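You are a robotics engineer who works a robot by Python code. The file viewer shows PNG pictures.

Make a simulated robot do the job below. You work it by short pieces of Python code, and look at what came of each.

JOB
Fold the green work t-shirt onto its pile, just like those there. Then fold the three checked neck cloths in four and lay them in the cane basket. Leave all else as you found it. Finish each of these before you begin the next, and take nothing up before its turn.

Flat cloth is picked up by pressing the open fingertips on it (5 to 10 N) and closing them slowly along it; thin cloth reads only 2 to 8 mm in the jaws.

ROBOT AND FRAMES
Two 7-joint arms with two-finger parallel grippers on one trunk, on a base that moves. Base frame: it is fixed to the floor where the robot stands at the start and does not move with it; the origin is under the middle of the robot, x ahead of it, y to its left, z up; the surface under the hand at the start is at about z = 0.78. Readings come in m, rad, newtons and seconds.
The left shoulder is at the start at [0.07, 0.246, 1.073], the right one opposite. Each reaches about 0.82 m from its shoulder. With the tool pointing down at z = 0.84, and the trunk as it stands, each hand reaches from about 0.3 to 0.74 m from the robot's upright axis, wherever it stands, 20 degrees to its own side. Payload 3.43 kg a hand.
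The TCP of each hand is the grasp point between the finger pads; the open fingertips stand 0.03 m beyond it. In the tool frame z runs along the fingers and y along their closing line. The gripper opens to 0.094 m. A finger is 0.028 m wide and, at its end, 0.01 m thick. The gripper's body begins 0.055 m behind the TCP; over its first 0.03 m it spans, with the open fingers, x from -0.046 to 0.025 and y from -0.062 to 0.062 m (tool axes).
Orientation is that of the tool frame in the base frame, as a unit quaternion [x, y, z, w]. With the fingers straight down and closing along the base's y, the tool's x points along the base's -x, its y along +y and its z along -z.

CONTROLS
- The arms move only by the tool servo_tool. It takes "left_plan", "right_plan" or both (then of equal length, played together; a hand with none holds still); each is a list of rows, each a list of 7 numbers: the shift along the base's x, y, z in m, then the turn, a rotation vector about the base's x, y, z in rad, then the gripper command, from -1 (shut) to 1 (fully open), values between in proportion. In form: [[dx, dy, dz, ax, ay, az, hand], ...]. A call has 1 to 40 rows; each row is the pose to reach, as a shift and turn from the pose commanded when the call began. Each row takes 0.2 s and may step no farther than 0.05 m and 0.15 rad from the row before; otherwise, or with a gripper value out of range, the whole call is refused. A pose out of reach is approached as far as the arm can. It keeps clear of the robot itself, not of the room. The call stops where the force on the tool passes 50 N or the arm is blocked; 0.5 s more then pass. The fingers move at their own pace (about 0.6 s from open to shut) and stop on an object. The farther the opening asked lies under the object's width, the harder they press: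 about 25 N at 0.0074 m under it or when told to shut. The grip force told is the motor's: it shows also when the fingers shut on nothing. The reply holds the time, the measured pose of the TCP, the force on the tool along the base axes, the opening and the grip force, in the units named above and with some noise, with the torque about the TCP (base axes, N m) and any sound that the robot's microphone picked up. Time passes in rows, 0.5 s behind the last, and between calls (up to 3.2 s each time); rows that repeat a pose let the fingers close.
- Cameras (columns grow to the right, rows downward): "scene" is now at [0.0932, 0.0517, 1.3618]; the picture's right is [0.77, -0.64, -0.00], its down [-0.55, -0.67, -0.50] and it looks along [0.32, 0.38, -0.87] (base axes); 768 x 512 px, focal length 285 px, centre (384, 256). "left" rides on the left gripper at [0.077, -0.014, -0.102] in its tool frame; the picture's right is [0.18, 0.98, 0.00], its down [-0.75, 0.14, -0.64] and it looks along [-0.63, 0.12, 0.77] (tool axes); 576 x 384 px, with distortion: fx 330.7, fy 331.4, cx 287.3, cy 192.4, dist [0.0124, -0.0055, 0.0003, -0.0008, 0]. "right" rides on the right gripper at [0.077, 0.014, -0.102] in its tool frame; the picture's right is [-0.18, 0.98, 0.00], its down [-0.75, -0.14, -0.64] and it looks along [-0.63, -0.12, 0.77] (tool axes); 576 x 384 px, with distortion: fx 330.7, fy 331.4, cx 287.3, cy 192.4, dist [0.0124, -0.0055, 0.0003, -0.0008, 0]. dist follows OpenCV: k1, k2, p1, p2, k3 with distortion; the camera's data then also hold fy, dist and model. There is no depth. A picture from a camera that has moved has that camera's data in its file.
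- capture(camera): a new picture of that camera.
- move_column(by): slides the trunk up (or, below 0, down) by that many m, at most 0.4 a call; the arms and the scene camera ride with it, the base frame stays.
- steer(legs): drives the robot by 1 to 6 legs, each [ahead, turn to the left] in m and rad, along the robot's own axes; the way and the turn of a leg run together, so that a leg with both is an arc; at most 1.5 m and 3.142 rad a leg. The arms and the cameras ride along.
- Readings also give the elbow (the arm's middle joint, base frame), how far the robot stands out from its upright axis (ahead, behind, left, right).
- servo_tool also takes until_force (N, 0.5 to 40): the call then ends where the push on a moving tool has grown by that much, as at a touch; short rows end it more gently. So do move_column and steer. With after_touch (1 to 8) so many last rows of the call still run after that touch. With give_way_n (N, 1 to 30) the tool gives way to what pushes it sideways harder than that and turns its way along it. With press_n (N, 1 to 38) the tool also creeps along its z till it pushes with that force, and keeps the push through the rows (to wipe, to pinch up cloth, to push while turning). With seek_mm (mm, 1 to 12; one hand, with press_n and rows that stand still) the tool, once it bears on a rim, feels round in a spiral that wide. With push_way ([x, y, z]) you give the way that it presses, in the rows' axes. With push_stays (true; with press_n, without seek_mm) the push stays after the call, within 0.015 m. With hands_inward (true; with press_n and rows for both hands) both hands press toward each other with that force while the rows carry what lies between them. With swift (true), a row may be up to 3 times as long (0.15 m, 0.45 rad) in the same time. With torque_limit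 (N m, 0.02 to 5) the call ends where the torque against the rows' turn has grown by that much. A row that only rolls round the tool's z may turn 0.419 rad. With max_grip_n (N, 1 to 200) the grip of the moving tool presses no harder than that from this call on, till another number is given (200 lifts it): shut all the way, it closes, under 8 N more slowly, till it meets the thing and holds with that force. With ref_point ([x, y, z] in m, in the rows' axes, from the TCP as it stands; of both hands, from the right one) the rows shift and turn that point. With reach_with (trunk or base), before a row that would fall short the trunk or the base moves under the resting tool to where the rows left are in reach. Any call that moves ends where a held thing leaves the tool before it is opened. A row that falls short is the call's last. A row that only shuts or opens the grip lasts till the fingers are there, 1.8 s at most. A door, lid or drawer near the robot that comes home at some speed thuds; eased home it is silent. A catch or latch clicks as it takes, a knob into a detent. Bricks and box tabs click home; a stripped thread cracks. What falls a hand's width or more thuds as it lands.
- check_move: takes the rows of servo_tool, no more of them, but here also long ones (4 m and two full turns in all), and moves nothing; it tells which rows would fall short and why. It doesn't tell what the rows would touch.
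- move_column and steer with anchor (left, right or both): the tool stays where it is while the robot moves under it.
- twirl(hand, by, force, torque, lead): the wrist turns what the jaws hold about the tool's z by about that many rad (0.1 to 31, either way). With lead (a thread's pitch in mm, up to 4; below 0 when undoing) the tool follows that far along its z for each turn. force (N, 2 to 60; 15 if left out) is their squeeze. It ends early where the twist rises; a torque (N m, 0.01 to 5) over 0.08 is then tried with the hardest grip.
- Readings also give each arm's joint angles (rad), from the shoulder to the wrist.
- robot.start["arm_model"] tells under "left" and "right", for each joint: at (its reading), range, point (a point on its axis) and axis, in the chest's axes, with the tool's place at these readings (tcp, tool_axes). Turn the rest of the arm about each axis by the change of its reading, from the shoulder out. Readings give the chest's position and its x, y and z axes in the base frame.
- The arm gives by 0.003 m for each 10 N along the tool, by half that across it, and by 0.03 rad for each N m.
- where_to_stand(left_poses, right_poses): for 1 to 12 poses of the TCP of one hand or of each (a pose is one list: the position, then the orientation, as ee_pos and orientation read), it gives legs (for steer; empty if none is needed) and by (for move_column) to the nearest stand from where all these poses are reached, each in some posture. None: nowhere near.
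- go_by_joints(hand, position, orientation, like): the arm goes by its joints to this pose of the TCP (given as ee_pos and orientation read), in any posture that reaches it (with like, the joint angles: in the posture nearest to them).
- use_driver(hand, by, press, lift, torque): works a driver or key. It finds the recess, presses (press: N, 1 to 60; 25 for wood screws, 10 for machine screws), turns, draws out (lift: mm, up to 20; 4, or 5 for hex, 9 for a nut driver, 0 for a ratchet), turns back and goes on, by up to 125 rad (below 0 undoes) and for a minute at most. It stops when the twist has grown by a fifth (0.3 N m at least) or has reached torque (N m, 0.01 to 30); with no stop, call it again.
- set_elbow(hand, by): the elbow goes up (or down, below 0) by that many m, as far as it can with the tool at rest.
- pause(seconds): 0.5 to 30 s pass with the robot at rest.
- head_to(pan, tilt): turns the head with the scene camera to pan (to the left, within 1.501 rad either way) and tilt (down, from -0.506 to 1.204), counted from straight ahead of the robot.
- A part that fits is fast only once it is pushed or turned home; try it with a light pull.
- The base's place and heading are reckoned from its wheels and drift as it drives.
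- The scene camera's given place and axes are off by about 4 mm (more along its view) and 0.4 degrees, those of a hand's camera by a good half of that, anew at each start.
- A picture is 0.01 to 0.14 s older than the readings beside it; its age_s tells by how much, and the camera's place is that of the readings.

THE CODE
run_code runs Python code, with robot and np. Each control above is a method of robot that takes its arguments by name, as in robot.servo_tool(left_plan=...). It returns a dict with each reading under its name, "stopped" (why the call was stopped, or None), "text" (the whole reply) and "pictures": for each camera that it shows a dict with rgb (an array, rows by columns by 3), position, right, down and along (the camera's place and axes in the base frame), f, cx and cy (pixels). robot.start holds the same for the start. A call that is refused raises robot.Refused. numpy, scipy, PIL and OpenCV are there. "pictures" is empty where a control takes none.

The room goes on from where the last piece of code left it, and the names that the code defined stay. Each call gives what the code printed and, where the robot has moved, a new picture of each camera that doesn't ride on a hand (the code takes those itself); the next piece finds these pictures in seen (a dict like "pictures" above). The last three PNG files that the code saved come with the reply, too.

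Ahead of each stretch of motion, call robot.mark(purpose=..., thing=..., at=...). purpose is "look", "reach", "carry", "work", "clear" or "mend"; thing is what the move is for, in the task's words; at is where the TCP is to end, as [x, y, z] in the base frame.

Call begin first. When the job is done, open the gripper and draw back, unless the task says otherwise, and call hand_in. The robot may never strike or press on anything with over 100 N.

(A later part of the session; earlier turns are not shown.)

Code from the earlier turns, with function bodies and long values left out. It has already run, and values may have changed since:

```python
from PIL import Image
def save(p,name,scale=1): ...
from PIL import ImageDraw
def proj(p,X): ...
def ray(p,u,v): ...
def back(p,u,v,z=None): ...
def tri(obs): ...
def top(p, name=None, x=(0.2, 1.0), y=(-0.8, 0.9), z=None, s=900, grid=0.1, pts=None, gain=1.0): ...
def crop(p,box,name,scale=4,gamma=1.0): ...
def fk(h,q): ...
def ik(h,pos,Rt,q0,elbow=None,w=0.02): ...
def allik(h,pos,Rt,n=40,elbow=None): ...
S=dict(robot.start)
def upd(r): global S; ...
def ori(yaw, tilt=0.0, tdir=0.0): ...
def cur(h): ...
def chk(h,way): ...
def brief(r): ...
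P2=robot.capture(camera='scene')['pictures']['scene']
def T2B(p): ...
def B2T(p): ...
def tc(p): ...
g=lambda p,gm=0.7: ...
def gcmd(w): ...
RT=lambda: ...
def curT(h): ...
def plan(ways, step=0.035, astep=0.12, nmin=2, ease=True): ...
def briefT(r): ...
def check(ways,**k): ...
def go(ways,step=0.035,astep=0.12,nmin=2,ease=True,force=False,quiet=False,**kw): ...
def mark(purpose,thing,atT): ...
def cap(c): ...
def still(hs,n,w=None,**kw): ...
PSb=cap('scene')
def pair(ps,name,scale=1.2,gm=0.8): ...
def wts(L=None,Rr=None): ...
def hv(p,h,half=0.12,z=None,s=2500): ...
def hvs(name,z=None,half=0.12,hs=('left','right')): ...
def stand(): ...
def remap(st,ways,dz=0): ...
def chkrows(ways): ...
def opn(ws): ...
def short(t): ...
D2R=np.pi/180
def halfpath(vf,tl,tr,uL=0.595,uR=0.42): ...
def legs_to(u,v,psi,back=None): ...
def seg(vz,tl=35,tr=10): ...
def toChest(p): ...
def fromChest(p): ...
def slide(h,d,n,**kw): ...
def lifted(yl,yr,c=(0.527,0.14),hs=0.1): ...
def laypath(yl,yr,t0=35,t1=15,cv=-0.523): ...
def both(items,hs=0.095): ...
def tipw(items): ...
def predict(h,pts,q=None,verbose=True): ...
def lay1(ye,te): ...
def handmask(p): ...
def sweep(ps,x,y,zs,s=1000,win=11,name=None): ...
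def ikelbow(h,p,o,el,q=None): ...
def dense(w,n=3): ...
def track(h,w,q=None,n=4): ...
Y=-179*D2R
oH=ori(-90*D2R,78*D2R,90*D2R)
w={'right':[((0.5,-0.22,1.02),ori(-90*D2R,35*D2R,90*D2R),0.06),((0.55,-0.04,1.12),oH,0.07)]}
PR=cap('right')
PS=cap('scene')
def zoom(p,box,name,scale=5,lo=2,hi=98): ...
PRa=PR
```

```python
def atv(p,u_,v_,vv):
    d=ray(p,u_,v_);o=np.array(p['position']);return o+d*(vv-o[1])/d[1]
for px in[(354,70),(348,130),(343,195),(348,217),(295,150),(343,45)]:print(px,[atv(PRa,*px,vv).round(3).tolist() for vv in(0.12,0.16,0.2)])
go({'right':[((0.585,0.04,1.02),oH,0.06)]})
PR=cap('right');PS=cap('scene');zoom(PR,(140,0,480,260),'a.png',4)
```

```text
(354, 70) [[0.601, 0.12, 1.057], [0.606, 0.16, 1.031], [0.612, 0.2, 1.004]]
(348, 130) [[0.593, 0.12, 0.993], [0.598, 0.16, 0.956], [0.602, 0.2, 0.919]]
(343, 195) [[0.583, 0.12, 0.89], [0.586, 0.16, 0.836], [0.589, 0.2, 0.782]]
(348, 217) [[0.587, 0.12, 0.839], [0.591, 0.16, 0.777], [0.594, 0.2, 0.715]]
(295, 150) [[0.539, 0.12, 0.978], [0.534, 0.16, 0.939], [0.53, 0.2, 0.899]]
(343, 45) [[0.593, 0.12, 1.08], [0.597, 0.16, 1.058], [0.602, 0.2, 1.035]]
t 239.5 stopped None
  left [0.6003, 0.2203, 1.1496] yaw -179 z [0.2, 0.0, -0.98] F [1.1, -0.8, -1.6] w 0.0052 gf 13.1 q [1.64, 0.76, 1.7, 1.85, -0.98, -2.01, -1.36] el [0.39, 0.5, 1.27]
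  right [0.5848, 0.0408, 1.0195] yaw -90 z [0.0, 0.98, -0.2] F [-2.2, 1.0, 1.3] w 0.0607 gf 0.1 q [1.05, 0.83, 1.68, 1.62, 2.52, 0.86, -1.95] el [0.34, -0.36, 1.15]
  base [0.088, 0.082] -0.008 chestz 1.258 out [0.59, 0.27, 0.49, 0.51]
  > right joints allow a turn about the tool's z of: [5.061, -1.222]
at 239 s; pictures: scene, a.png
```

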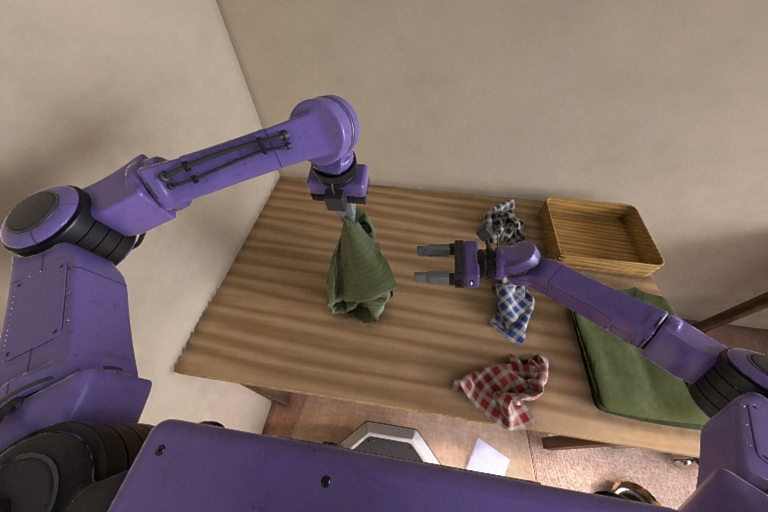

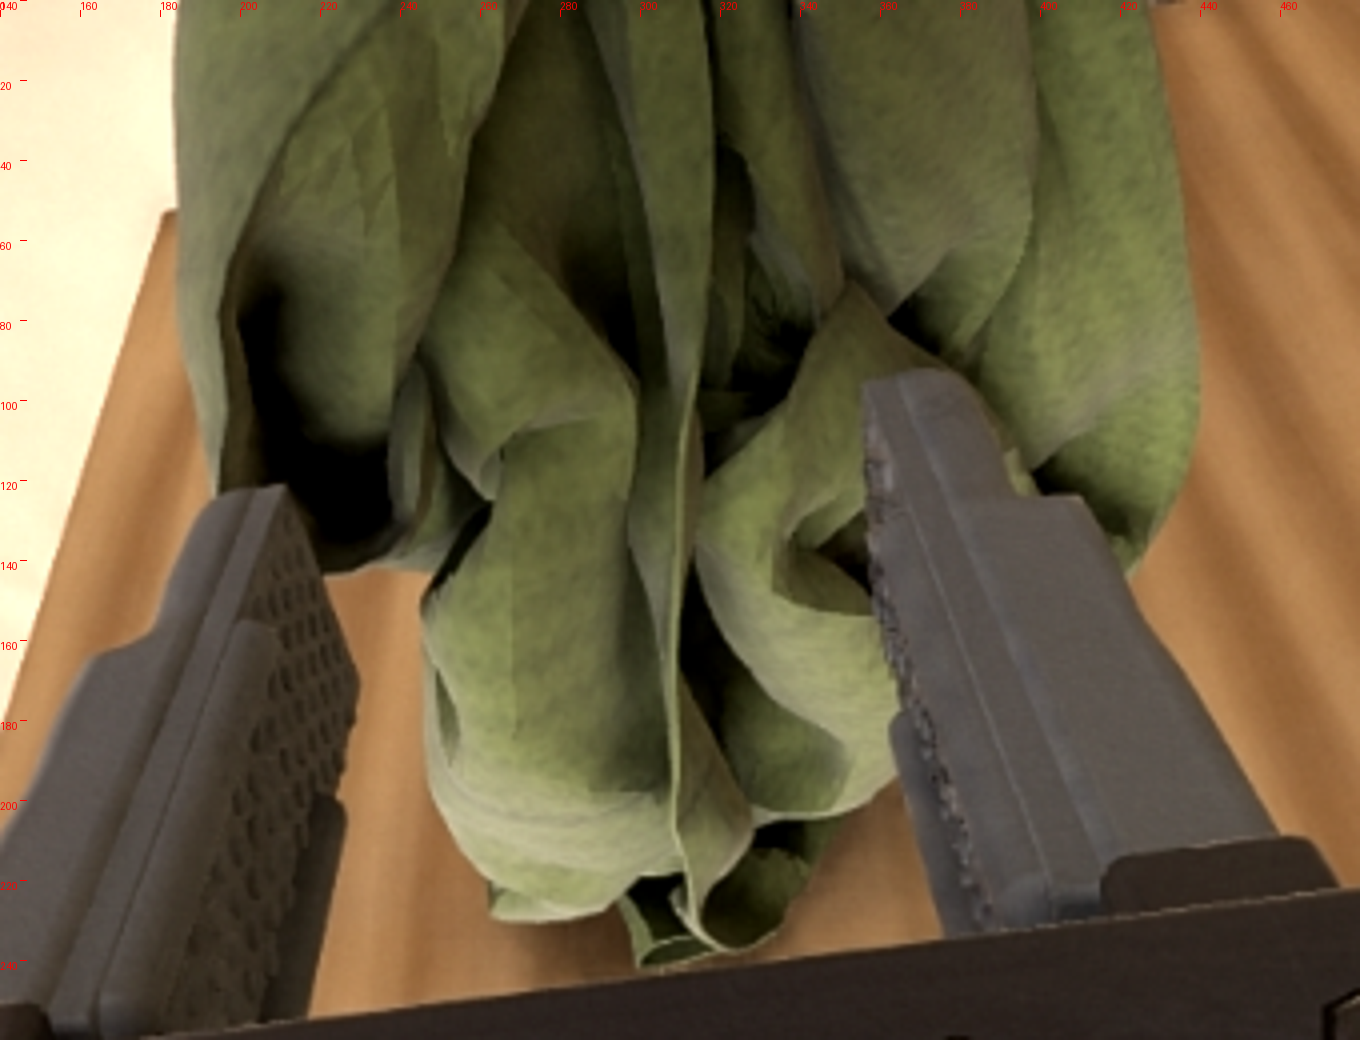

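```python
for a,b in[((348,217),(322,237)),((350,122),(314,97)),((343,198),(310,212)),((293,153),(222,143)),((340,122),(299,98)),((330,222),(300,241))]:
    X,e=tri([(PRa,*a),(PR,*b)]);print(a,X.round(3),np.round(e,4),'scene px',np.round(proj(PS,X),0))
```

```text
(348, 217) [0.588 0.131 0.822] [0.0006 0.0006] scene px [389. 296.]
(350, 122) [0.6   0.157 0.971] [0.0004 0.0004] scene px [380. 262.]
(343, 198) [0.583 0.123 0.88 ] [0.0003 0.0003] scene px [392. 288.]
(293, 153) [0.536 0.122 0.973] [0.0003 0.0003] scene px [391. 286.]
(340, 122) [0.59 0.16 0.97] [0.0001 0.0001] scene px [378. 266.]
(330, 222) [0.562 0.148 0.789] [0. 0.] scene px [382. 309.]
at 239 s; pictures: none, as the robot has not moved
```

```python
mark('mend','green work t-shirt',(0.591,0.133,0.93))
go({'right':[((0.591,0.085,0.95),None,0.04),((0.591,0.133,0.932),None,0.036)]},step=0.025,quiet=True)
PRo=cap('right')
still(['right'],2,w=0.0,max_grip_n=10)
if S['right_grip_width']>0.001:
    slide('right',(0,-0.14,0.0),10,until_force=6)
PR=cap('right');PS=cap('scene');pair([PRo,PR],'h.png',1.3,0.7);zoom(PS,(300,190,500,340),'b.png',6)
```

```text
t 243.9 stopped None
  left [0.6004, 0.2204, 1.1496] yaw -179 z [0.2, 0.0, -0.98] F [1.0, -0.7, -1.6] w 0.0052 gf 12.8 q [1.64, 0.76, 1.7, 1.85, -0.98, -2.01, -1.36] el [0.39, 0.5, 1.27]
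  right [0.5914, 0.1323, 0.9325] yaw -91 z [0.0, 0.98, -0.2] F [-2.0, 0.1, 0.7] w 0.0019 gf 9.8 q [0.88, 0.48, 1.73, 1.3, 2.43, 0.81, -2.03] el [0.37, -0.27, 1.08]
  base [0.088, 0.082] -0.008 chestz 1.2584 out [0.59, 0.27, 0.49, 0.42]
  > right joints allow a turn about the tool's z of: [5.236, -1.047]
t 250.1 stopped None
  left [0.6003, 0.2203, 1.1498] yaw -179 z [0.2, 0.0, -0.98] F [0.9, -0.9, -1.5] w 0.0044 gf 12.2 q [1.64, 0.76, 1.7, 1.85, -0.98, -2.01, -1.36] el [0.39, 0.5, 1.27]
  right [0.5905, -0.0071, 0.9321] yaw -91 z [0.0, 0.98, -0.2] F [-1.9, 1.6, 0.3] w 0.0019 gf 10.5 q [0.84, 0.77, 1.8, 1.36, 2.42, 1.08, -2.2] el [0.33, -0.35, 1.1]
  base [0.088, 0.082] -0.008 chestz 1.2584 out [0.59, 0.27, 0.49, 0.5]
  > right joints allow a turn about the tool's z of: [5.411, -0.873]
at 250 s; pictures: scene, h.png, b.png
```

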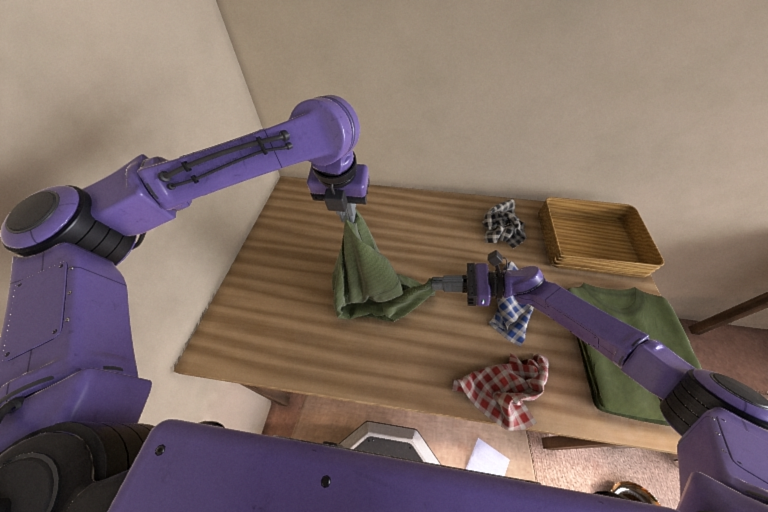

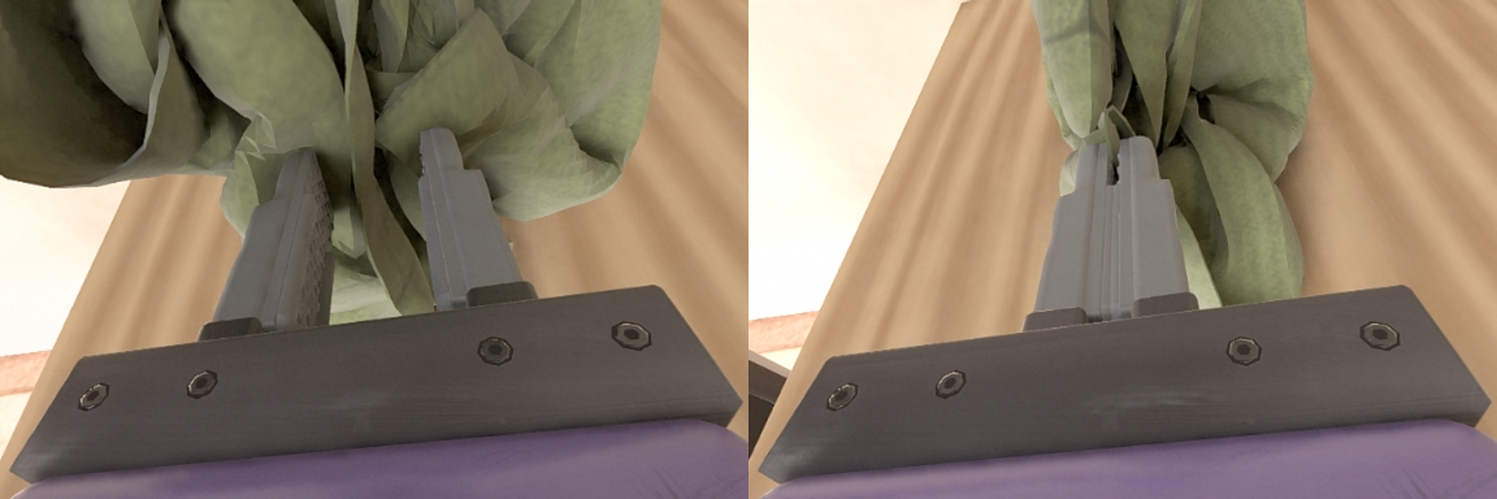

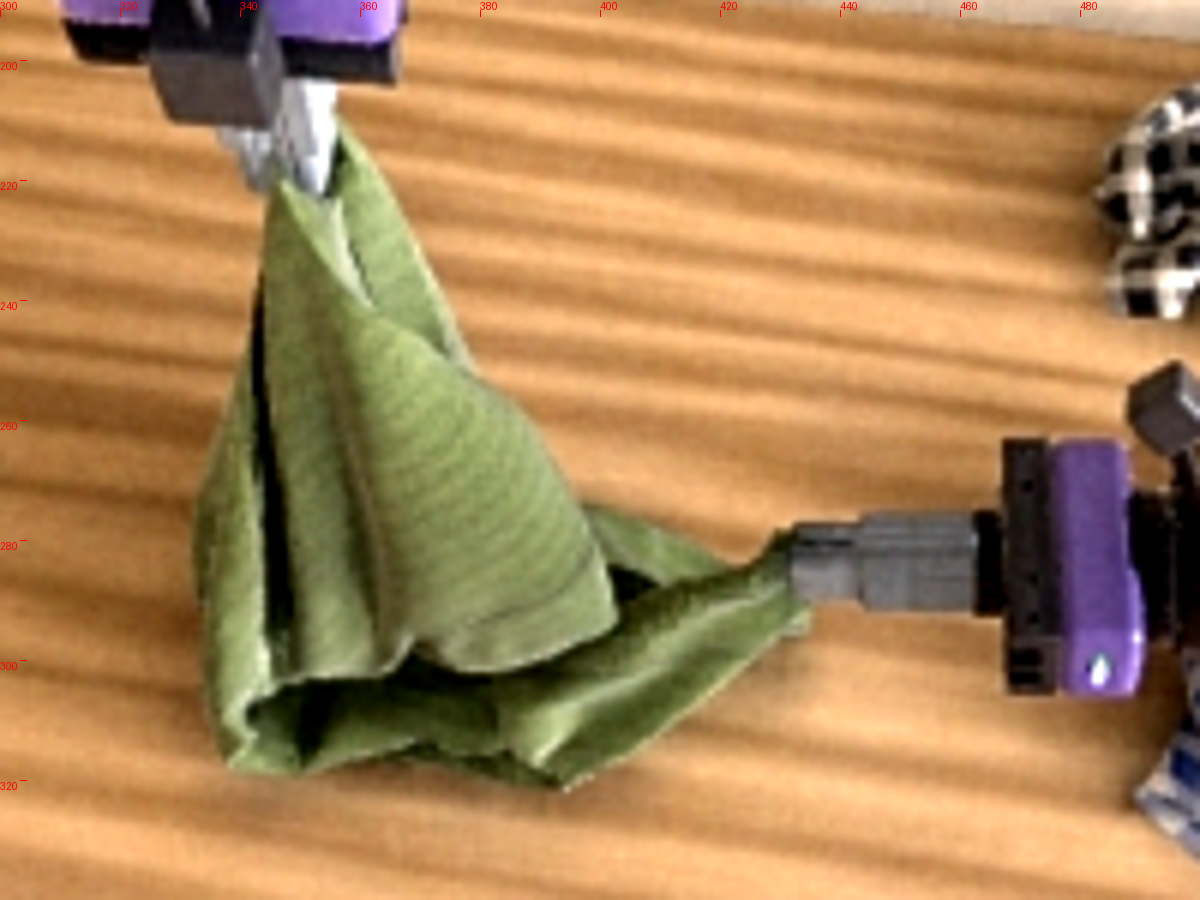

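```python
mark('mend','green work t-shirt',(0.6,0.52,0.93))
briefT(robot.set_elbow(hand='left',by=0.2))
WL=[((0.6,0.38,1.06),ori(Y+0.05,12*D2R,40*D2R)),((0.6,0.52,0.93),ori(Y+0.1,10*D2R,70*D2R))]
track('left',[curT('left')]+WL)
w={'left':WL,'right':[((0.59,-0.05,0.93),),((0.59,-0.085,0.92),)]}
print(short(check(w)))
```

```text
t 252.3 stopped None
  left [0.6005, 0.2205, 1.1504] yaw -179 z [0.2, 0.0, -0.98] F [0.8, -0.8, -0.7] w 0.0044 gf 12.8 q [2.58, 0.37, 0.58, 1.85, -0.56, -1.08, -1.97] el [0.33, 0.41, 1.47]
  right [0.5909, -0.0069, 0.932] yaw -91 z [0.0, 0.98, -0.2] F [-1.8, 1.6, 0.1] w 0.0019 gf 10.2 q [0.84, 0.77, 1.8, 1.37, 2.42, 1.08, -2.2] el [0.33, -0.35, 1.1]
  base [0.088, 0.082] -0.008 chestz 1.2578 out [0.59, 0.27, 0.41, 0.5]
[0.6  0.38 1.06] [ 2.53  0.56  0.27  1.91 -0.86 -0.97 -2.1 ] 0.0 el [0.33 0.47 1.44]
[0.6  0.52 0.93] [ 2.18  0.76  0.19  1.6  -0.98 -0.85 -2.37] 0.0 el [0.35 0.52 1.35]
13 rows: every row is in reach
at 253 s; pictures: scene
```

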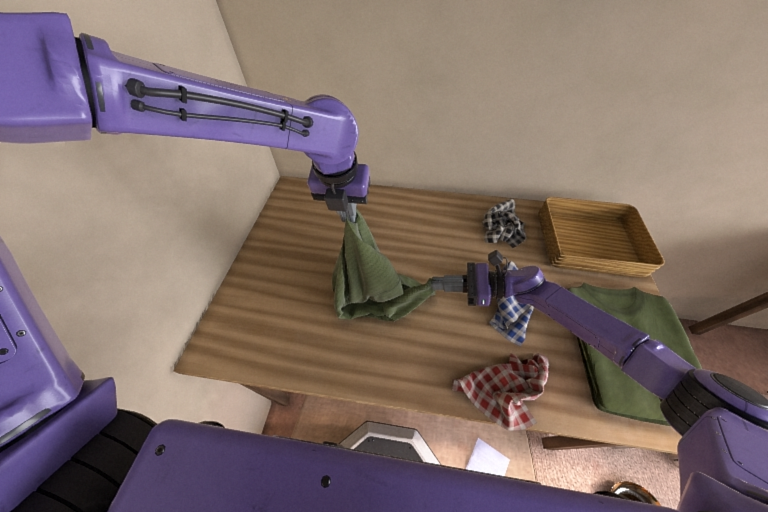

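```python
go(w,step=0.025)
PR=cap('right');PL=cap('left');PS=cap('scene');pair([PL,PR],'h.png',1.3,0.7);zoom(PS,(200,210,520,370),'b.png',4.5)
```

```text
t 256.5 stopped None
  left [0.5996, 0.5196, 0.9295] yaw -174 z [0.06, 0.16, -0.99] F [0.9, -0.2, -0.8] w 0.0044 gf 12.3 q [2.18, 0.74, 0.17, 1.6, -0.96, -0.83, -2.39] el [0.36, 0.52, 1.35]
  right [0.5897, -0.0854, 0.9203] yaw -91 z [0.0, 0.98, -0.2] F [-2.2, 1.7, 0.7] w 0.0019 gf 10.3 q [0.82, 0.87, 1.81, 1.27, 2.41, 1.29, -2.35] el [0.31, -0.37, 1.11]
  base [0.088, 0.082] -0.008 chestz 1.2578 out [0.6, 0.27, 0.51, 0.52]
  > left joints allow a turn about the tool's z of: [0.698, -6.283]
  > right joints allow a turn about the tool's z of: [5.585, -0.698]
at 257 s; pictures: scene, h.png, b.png
```

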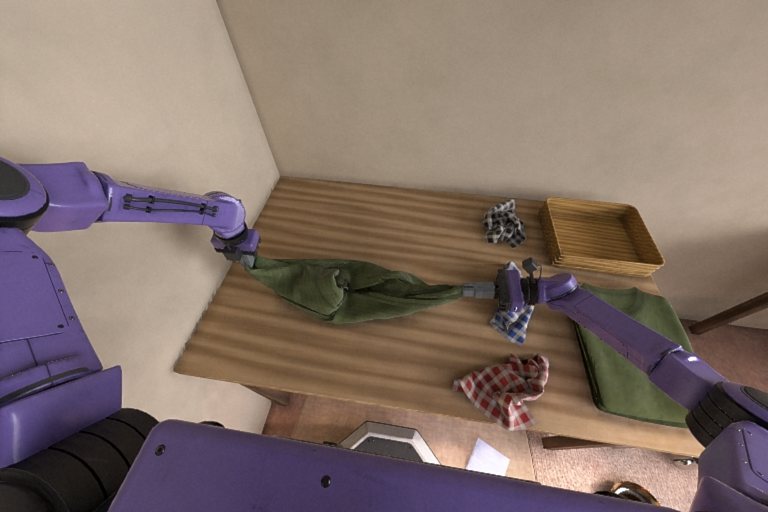

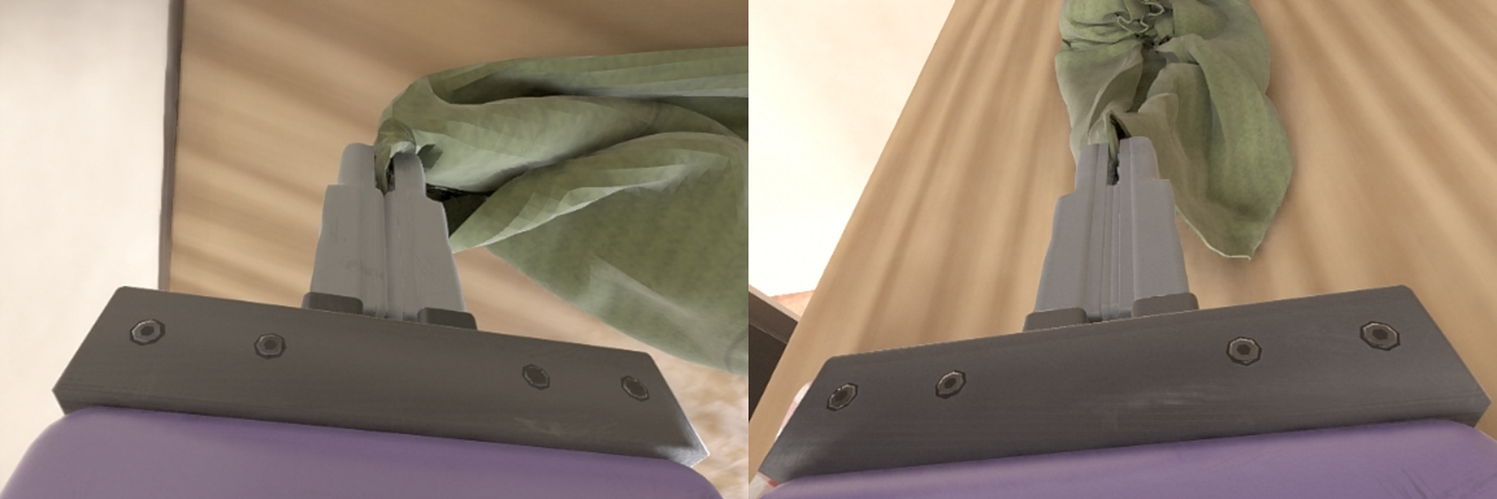

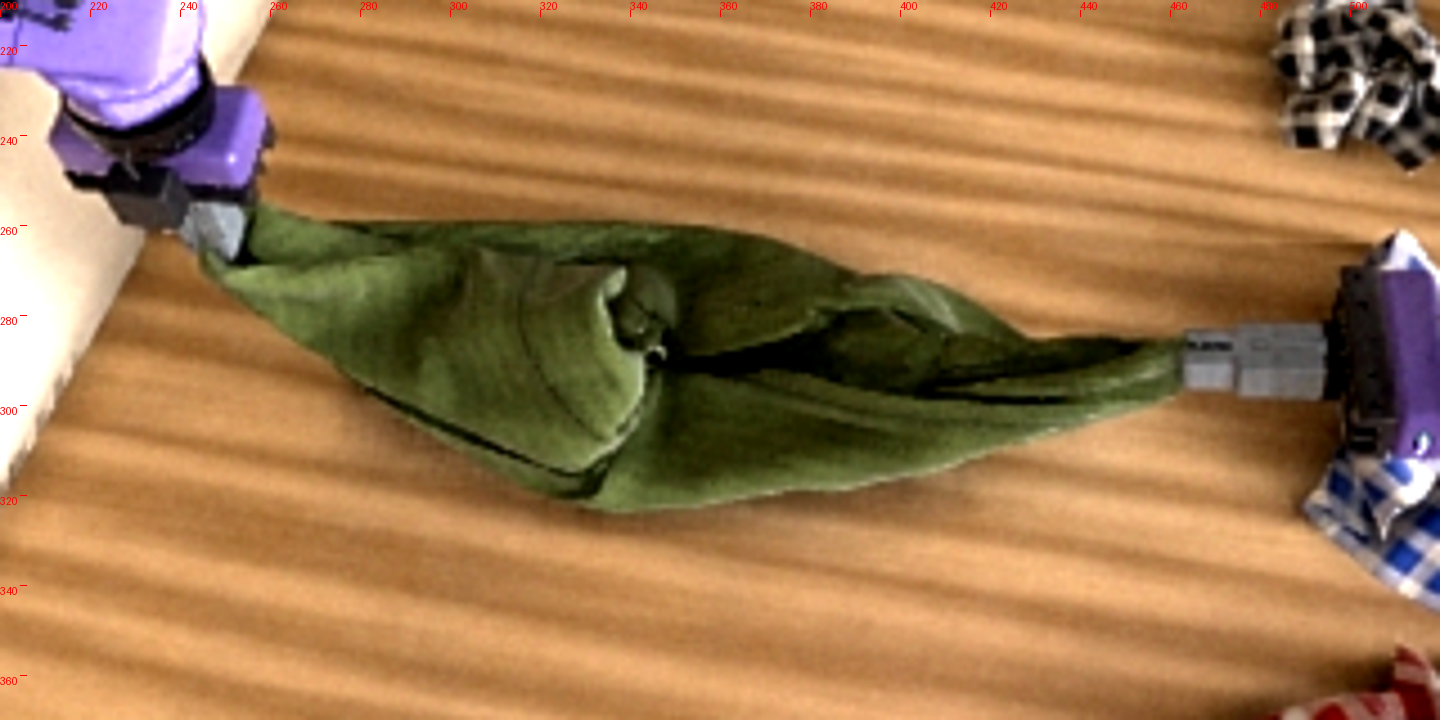

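```python
import inspect
PS=cap('scene'); PL=cap('left'); PR=cap('right')
from PIL import Image
Image.fromarray(PS['rgb']).resize((1536,1024),Image.LANCZOS).save('s.png')
pair([PL,PR],'h.png',1.5,1.0)
print(stand(), curT('left'), curT('right'))
```

```text
[ 0.08751319  0.08179102 -0.008     ] (array([0.59960537, 0.51955886, 0.9295    ]), Rotation.from_matrix(array([[ 0.99103876,  0.11936697,  0.05994744],
                            [ 0.10865366, -0.98144261,  0.15800248],
                            [ 0.07769525, -0.15007307, -0.98561733]]))) (array([ 0.58970645, -0.08541212,  0.9203    ]), Rotation.from_matrix(array([[ 0.00442392,  0.99998705,  0.00251474],
                            [ 0.20425104, -0.00336535,  0.97891276],
                            [ 0.97890855, -0.003817  , -0.20426328]])))
at 257 s; pictures: s.png, h.png
```

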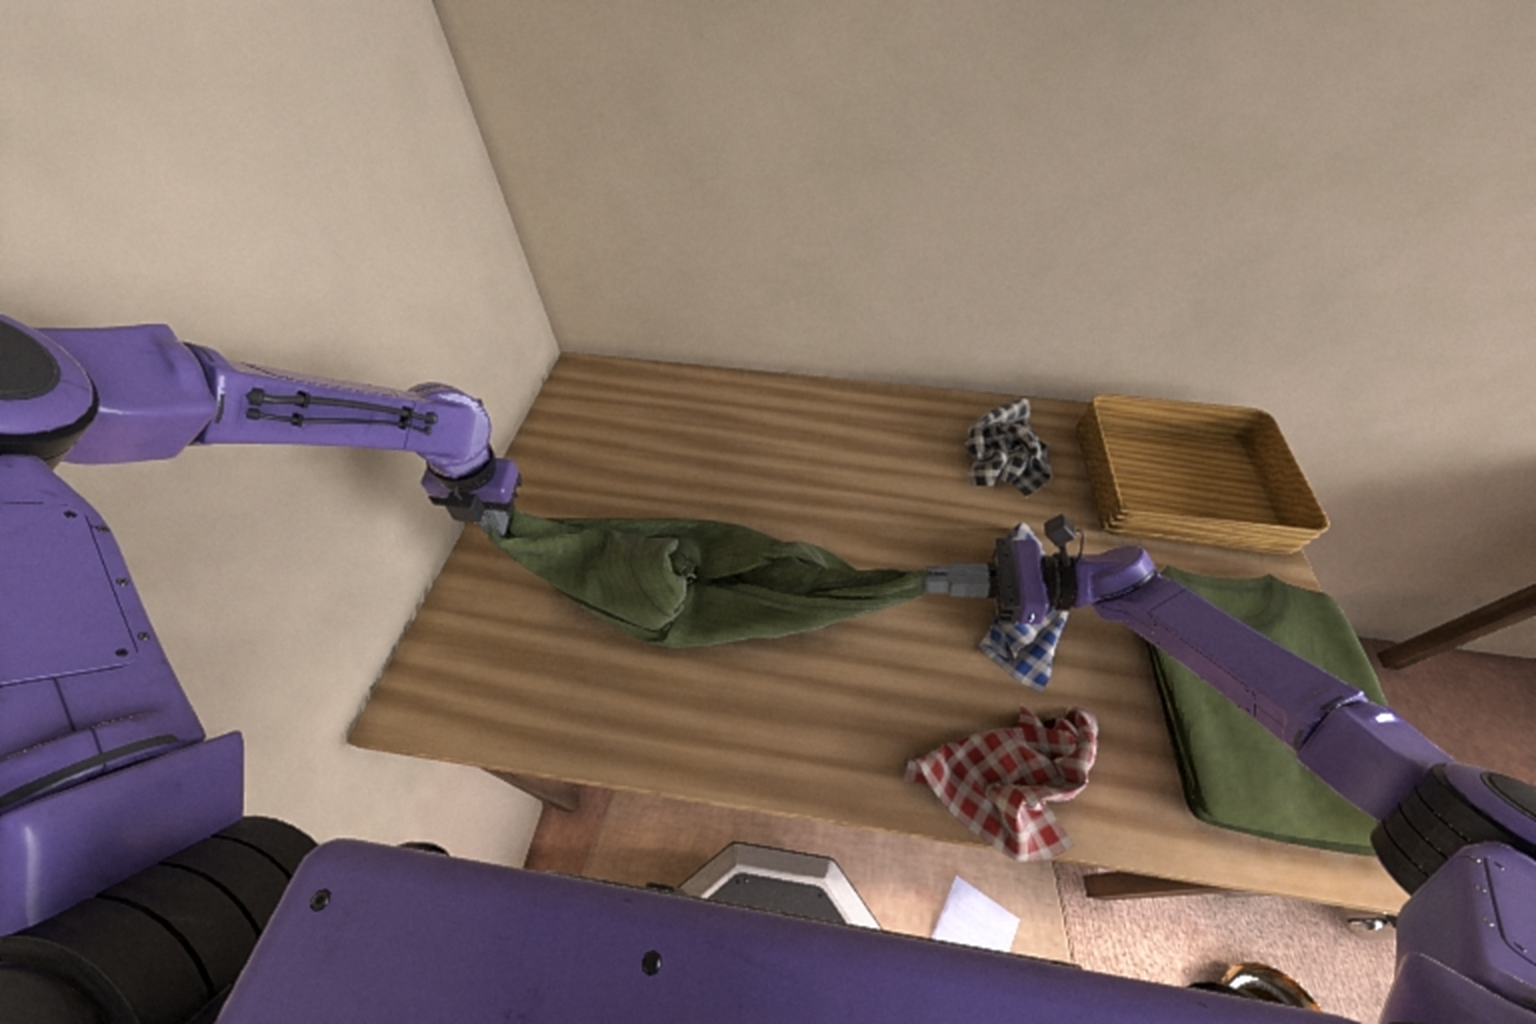

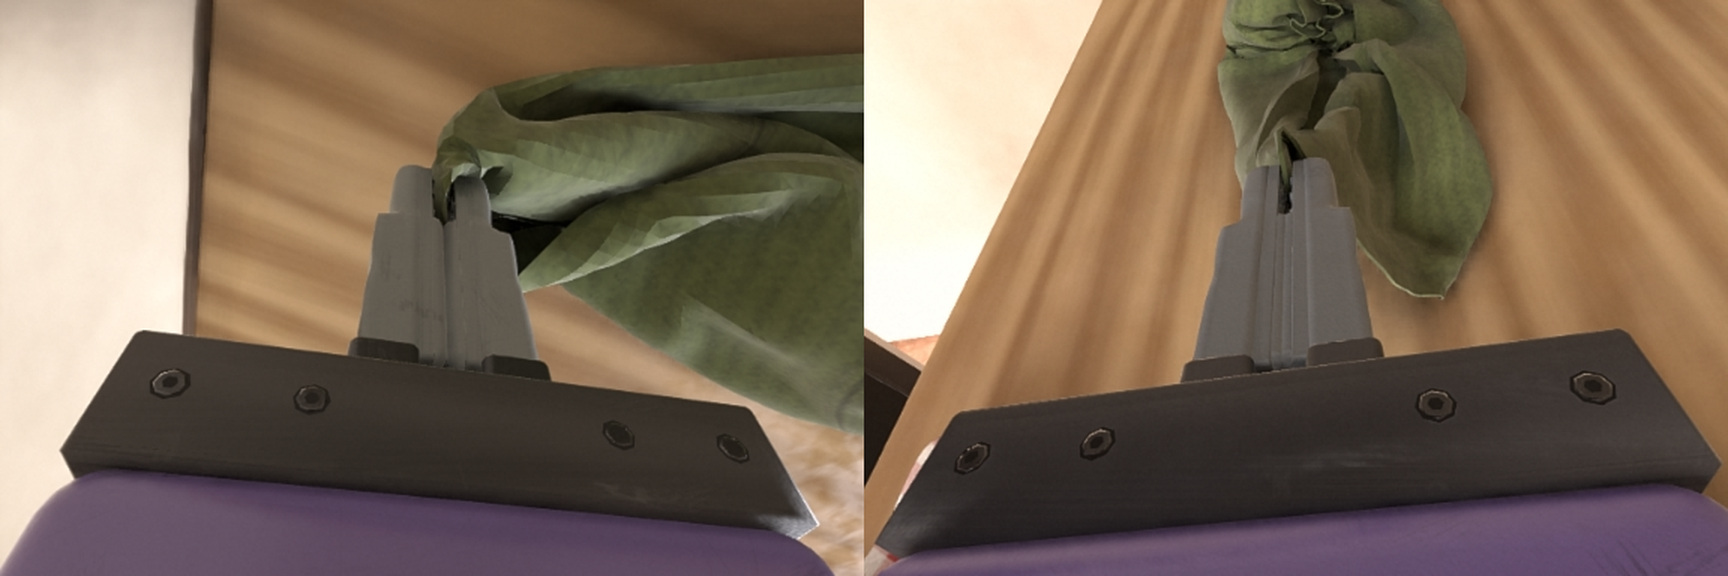

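```python
crop(PS,(235,235,485,345),'a.png',6,0.75)
crop(PR,(200,0,460,220),'b.png',5,0.8)
import sys
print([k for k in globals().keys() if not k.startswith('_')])
```

```text
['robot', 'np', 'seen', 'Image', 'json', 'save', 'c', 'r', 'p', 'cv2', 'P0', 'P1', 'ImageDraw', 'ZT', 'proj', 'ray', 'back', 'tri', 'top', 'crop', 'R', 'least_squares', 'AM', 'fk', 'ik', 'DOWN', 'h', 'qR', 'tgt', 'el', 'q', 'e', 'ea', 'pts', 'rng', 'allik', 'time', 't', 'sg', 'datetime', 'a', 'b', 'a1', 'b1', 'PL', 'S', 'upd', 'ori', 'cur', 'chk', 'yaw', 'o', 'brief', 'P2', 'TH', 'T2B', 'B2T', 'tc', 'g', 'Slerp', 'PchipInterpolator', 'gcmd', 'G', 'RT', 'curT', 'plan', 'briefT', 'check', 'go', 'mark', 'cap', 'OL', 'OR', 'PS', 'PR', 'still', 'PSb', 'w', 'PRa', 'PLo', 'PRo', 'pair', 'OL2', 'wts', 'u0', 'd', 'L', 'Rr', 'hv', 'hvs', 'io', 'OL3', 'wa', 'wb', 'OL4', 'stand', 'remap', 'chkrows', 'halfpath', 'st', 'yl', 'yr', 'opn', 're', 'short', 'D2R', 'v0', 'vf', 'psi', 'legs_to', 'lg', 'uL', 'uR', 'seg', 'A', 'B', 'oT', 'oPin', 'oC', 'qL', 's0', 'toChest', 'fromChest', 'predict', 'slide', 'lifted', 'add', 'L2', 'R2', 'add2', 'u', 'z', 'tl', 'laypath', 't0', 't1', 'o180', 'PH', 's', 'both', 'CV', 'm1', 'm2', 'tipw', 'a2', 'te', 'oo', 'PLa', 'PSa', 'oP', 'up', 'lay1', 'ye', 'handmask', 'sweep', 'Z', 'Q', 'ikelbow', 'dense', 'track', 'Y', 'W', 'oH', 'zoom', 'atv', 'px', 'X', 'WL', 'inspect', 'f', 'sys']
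at 257 s; pictures: a.png, b.png
```

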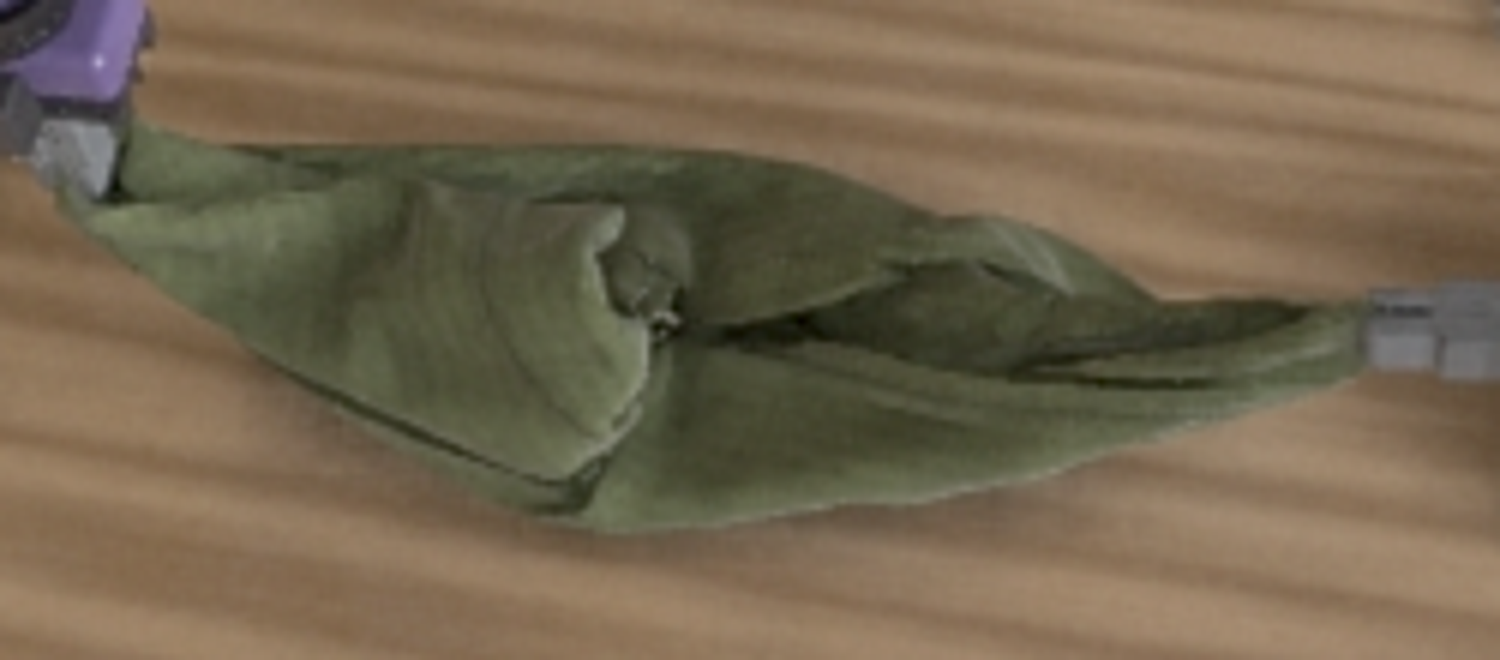

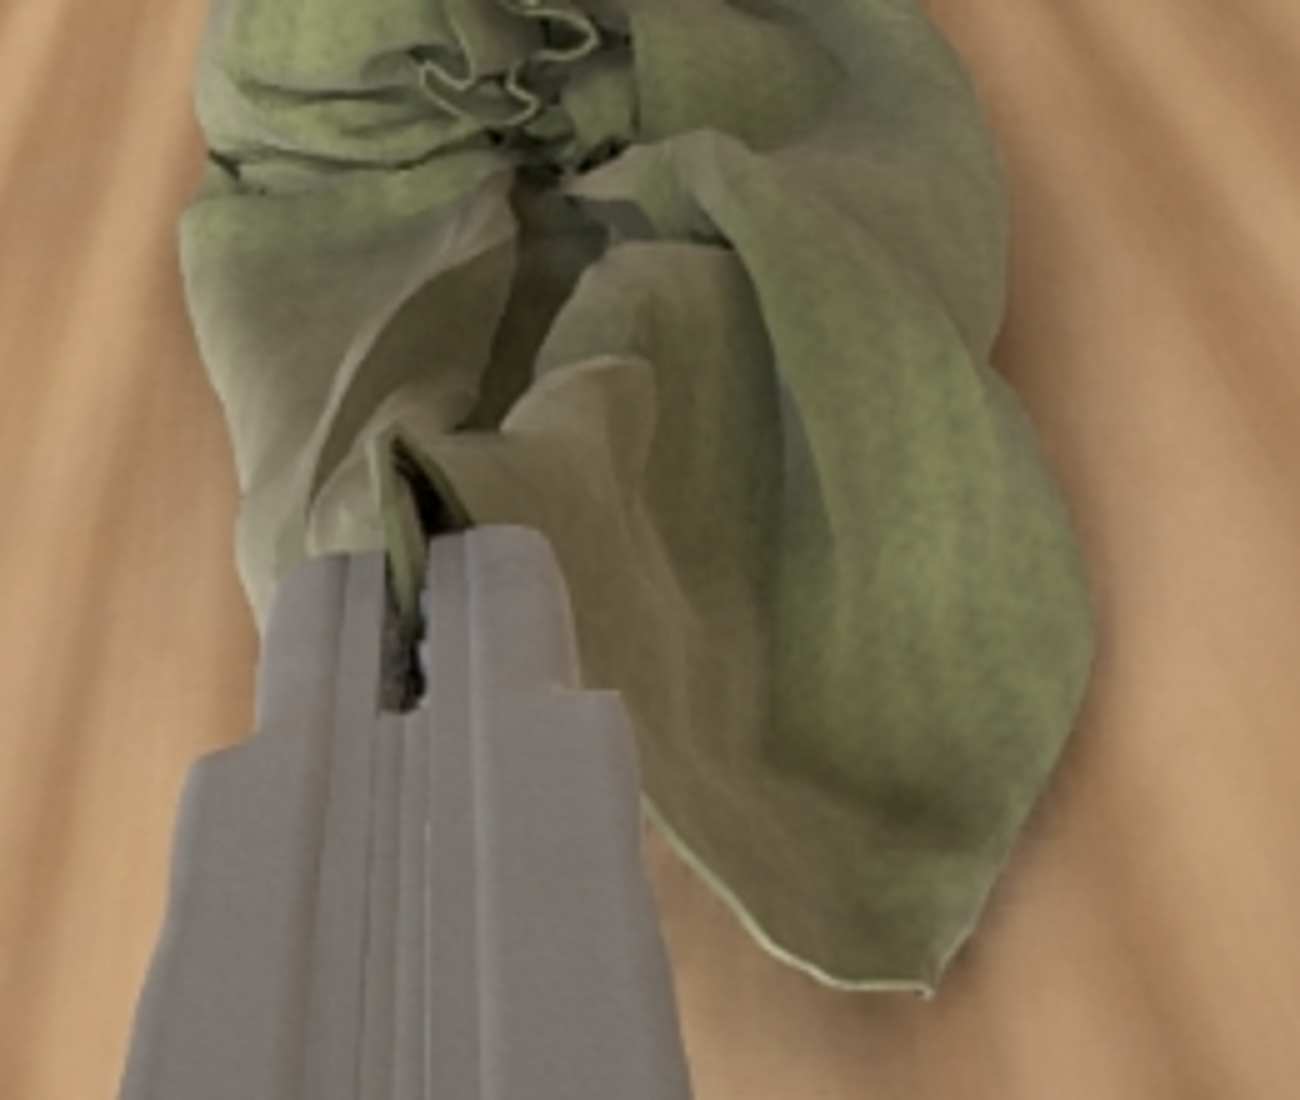

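```python
def avg(cam,n=8):
    ps=[cap(cam) for _ in range(n)]
    p=dict(ps[-1]); p['rgb']=np.clip(np.mean([q['rgb'].astype(float) for q in ps],0),0,255).round().astype(np.uint8)
    return p
for k in ['P0','P1','P2','PSb','PH']:
    v=globals()[k]
    print(k,type(v), list(v.keys())[:12] if isinstance(v,dict) else '')
t_before=S.get('time',None); print([k for k in S.keys()])
```

```text
P0 <class 'dict'> ['position', 'right', 'down', 'along', 'f', 'cx', 'cy', 'age_s', 'rgb']
P1 <class 'dict'> ['position', 'right', 'down', 'along', 'f', 'cx', 'cy', 'age_s', 'rgb']
P2 <class 'dict'> ['position', 'right', 'down', 'along', 'f', 'cx', 'cy', 'age_s', 'rgb']
PSb <class 'dict'> ['position', 'right', 'down', 'along', 'f', 'cx', 'cy', 'age_s', 'rgb']
PH <class 'dict'> ['position', 'right', 'down', 'along', 'f', 'cx', 'cy', 'age_s', 'rgb']
['stopped', 'text', 't', 'left_ee_pos', 'left_orientation', 'left_wrist_force', 'left_wrist_torque', 'left_grip_width', 'left_grasp_force', 'left_joint angles', 'left_elbow', 'right_ee_pos', 'right_orientation', 'right_wrist_force', 'right_wrist_torque', 'right_grip_width', 'right_grasp_force', 'right_joint angles', 'right_elbow', "left joints allow a turn about the tool's z of", "right joints allow a turn about the tool's z of", 'trunk travel left (down, up)', 'robot x, y, heading', 'stands out', 'chest position', 'chest axes', 'head pan, tilt', 'pictures']
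at 257 s; pictures: none, as the robot has not moved
```

```python
pair([P2,PSb],'a.png',1.2,0.8)
print(S['stands out'])
PSv=avg('scene',10)
zoom(PSv,(235,235,485,345),'b.png',6,1,75)
PRv=avg('right',6)
zoom(PRv,(220,0,440,210),'c.png',5,1,70)
```

```text
[0.6, 0.27, 0.51, 0.52]
at 257 s; pictures: a.png, b.png, c.png
```

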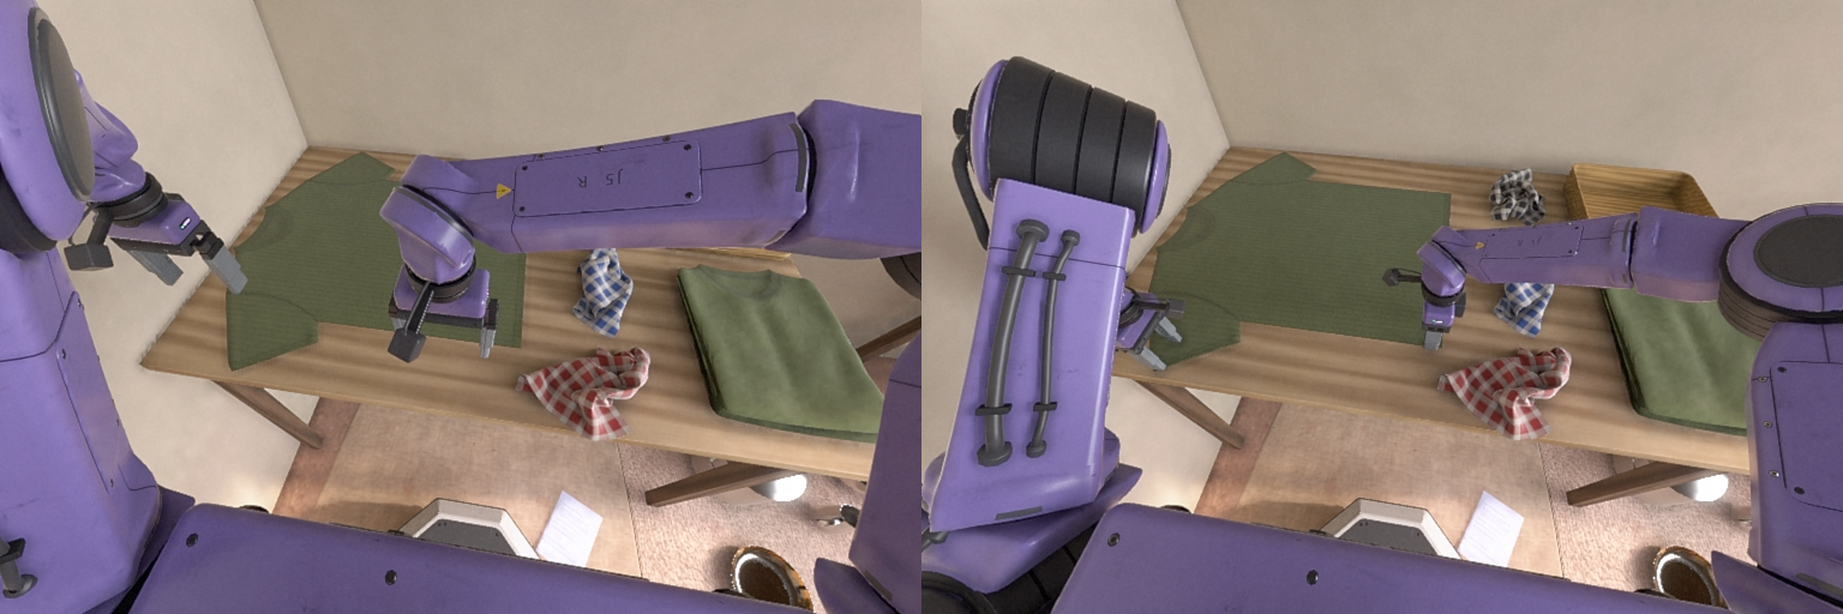

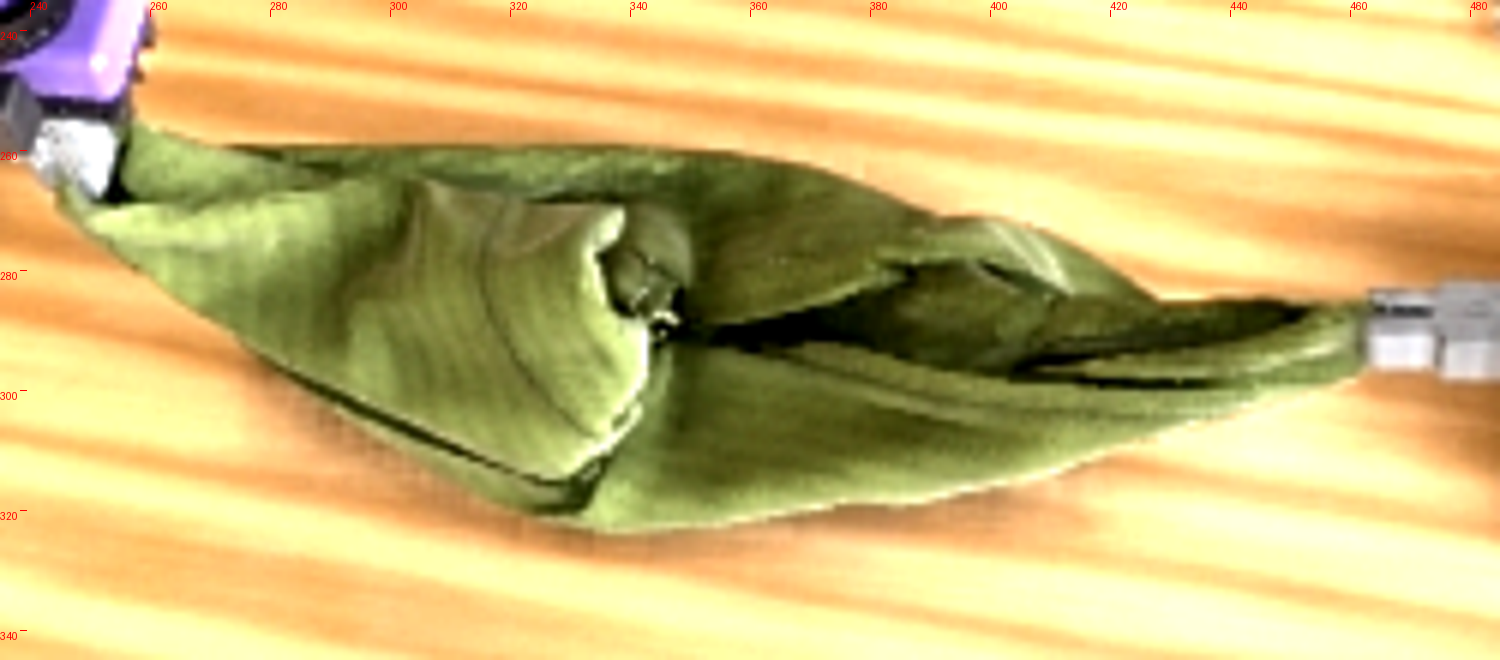

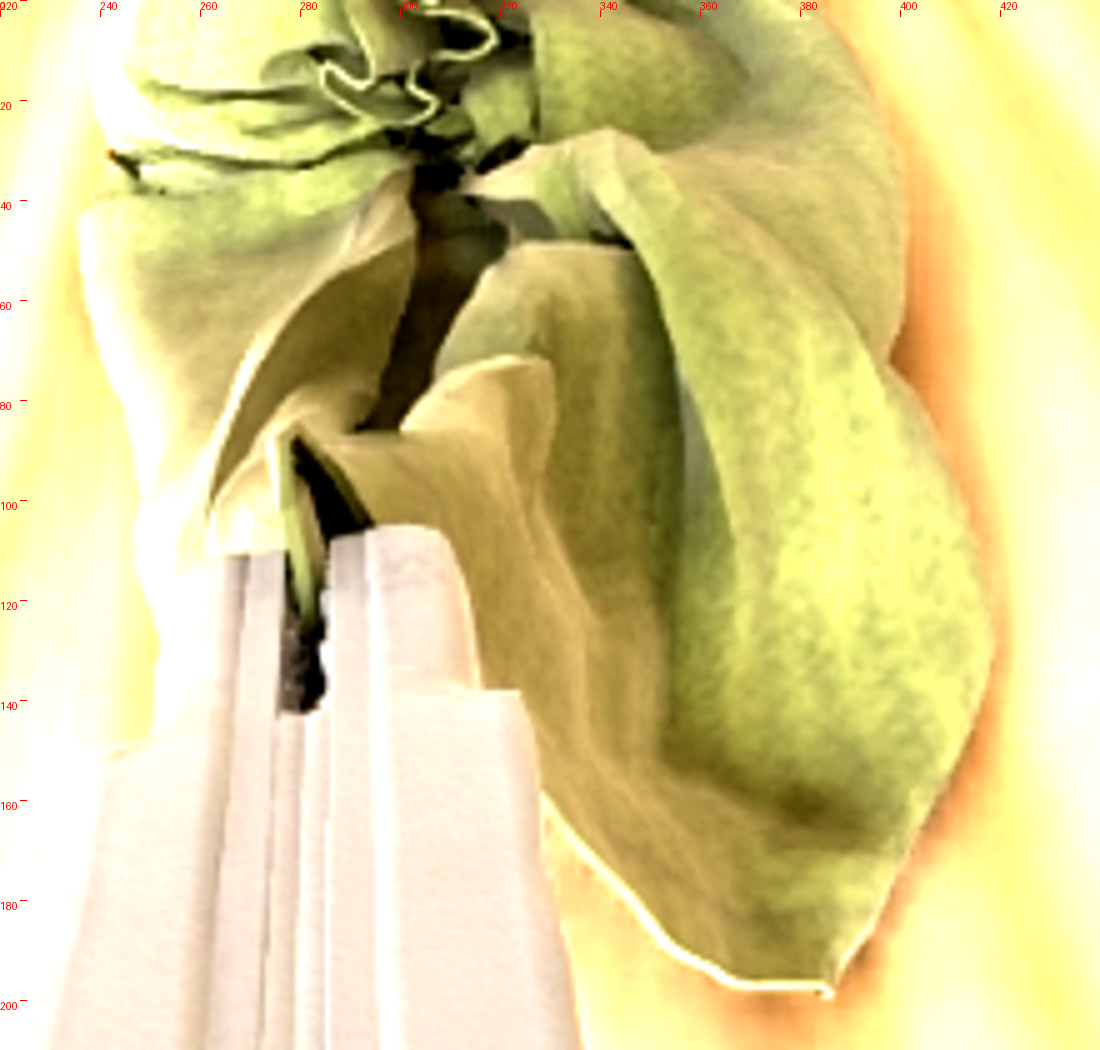

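```python
PLv=avg('left',6)
zoom(PLv,(280,20,576,290),'a.png',4,1,70)
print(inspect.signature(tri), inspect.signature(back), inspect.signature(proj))
print(PSv['position'],PLv['position'],PRv['position'])
```

```text
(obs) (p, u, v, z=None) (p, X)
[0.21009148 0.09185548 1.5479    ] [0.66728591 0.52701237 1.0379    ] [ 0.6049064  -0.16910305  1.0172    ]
at 257 s; pictures: a.png
```

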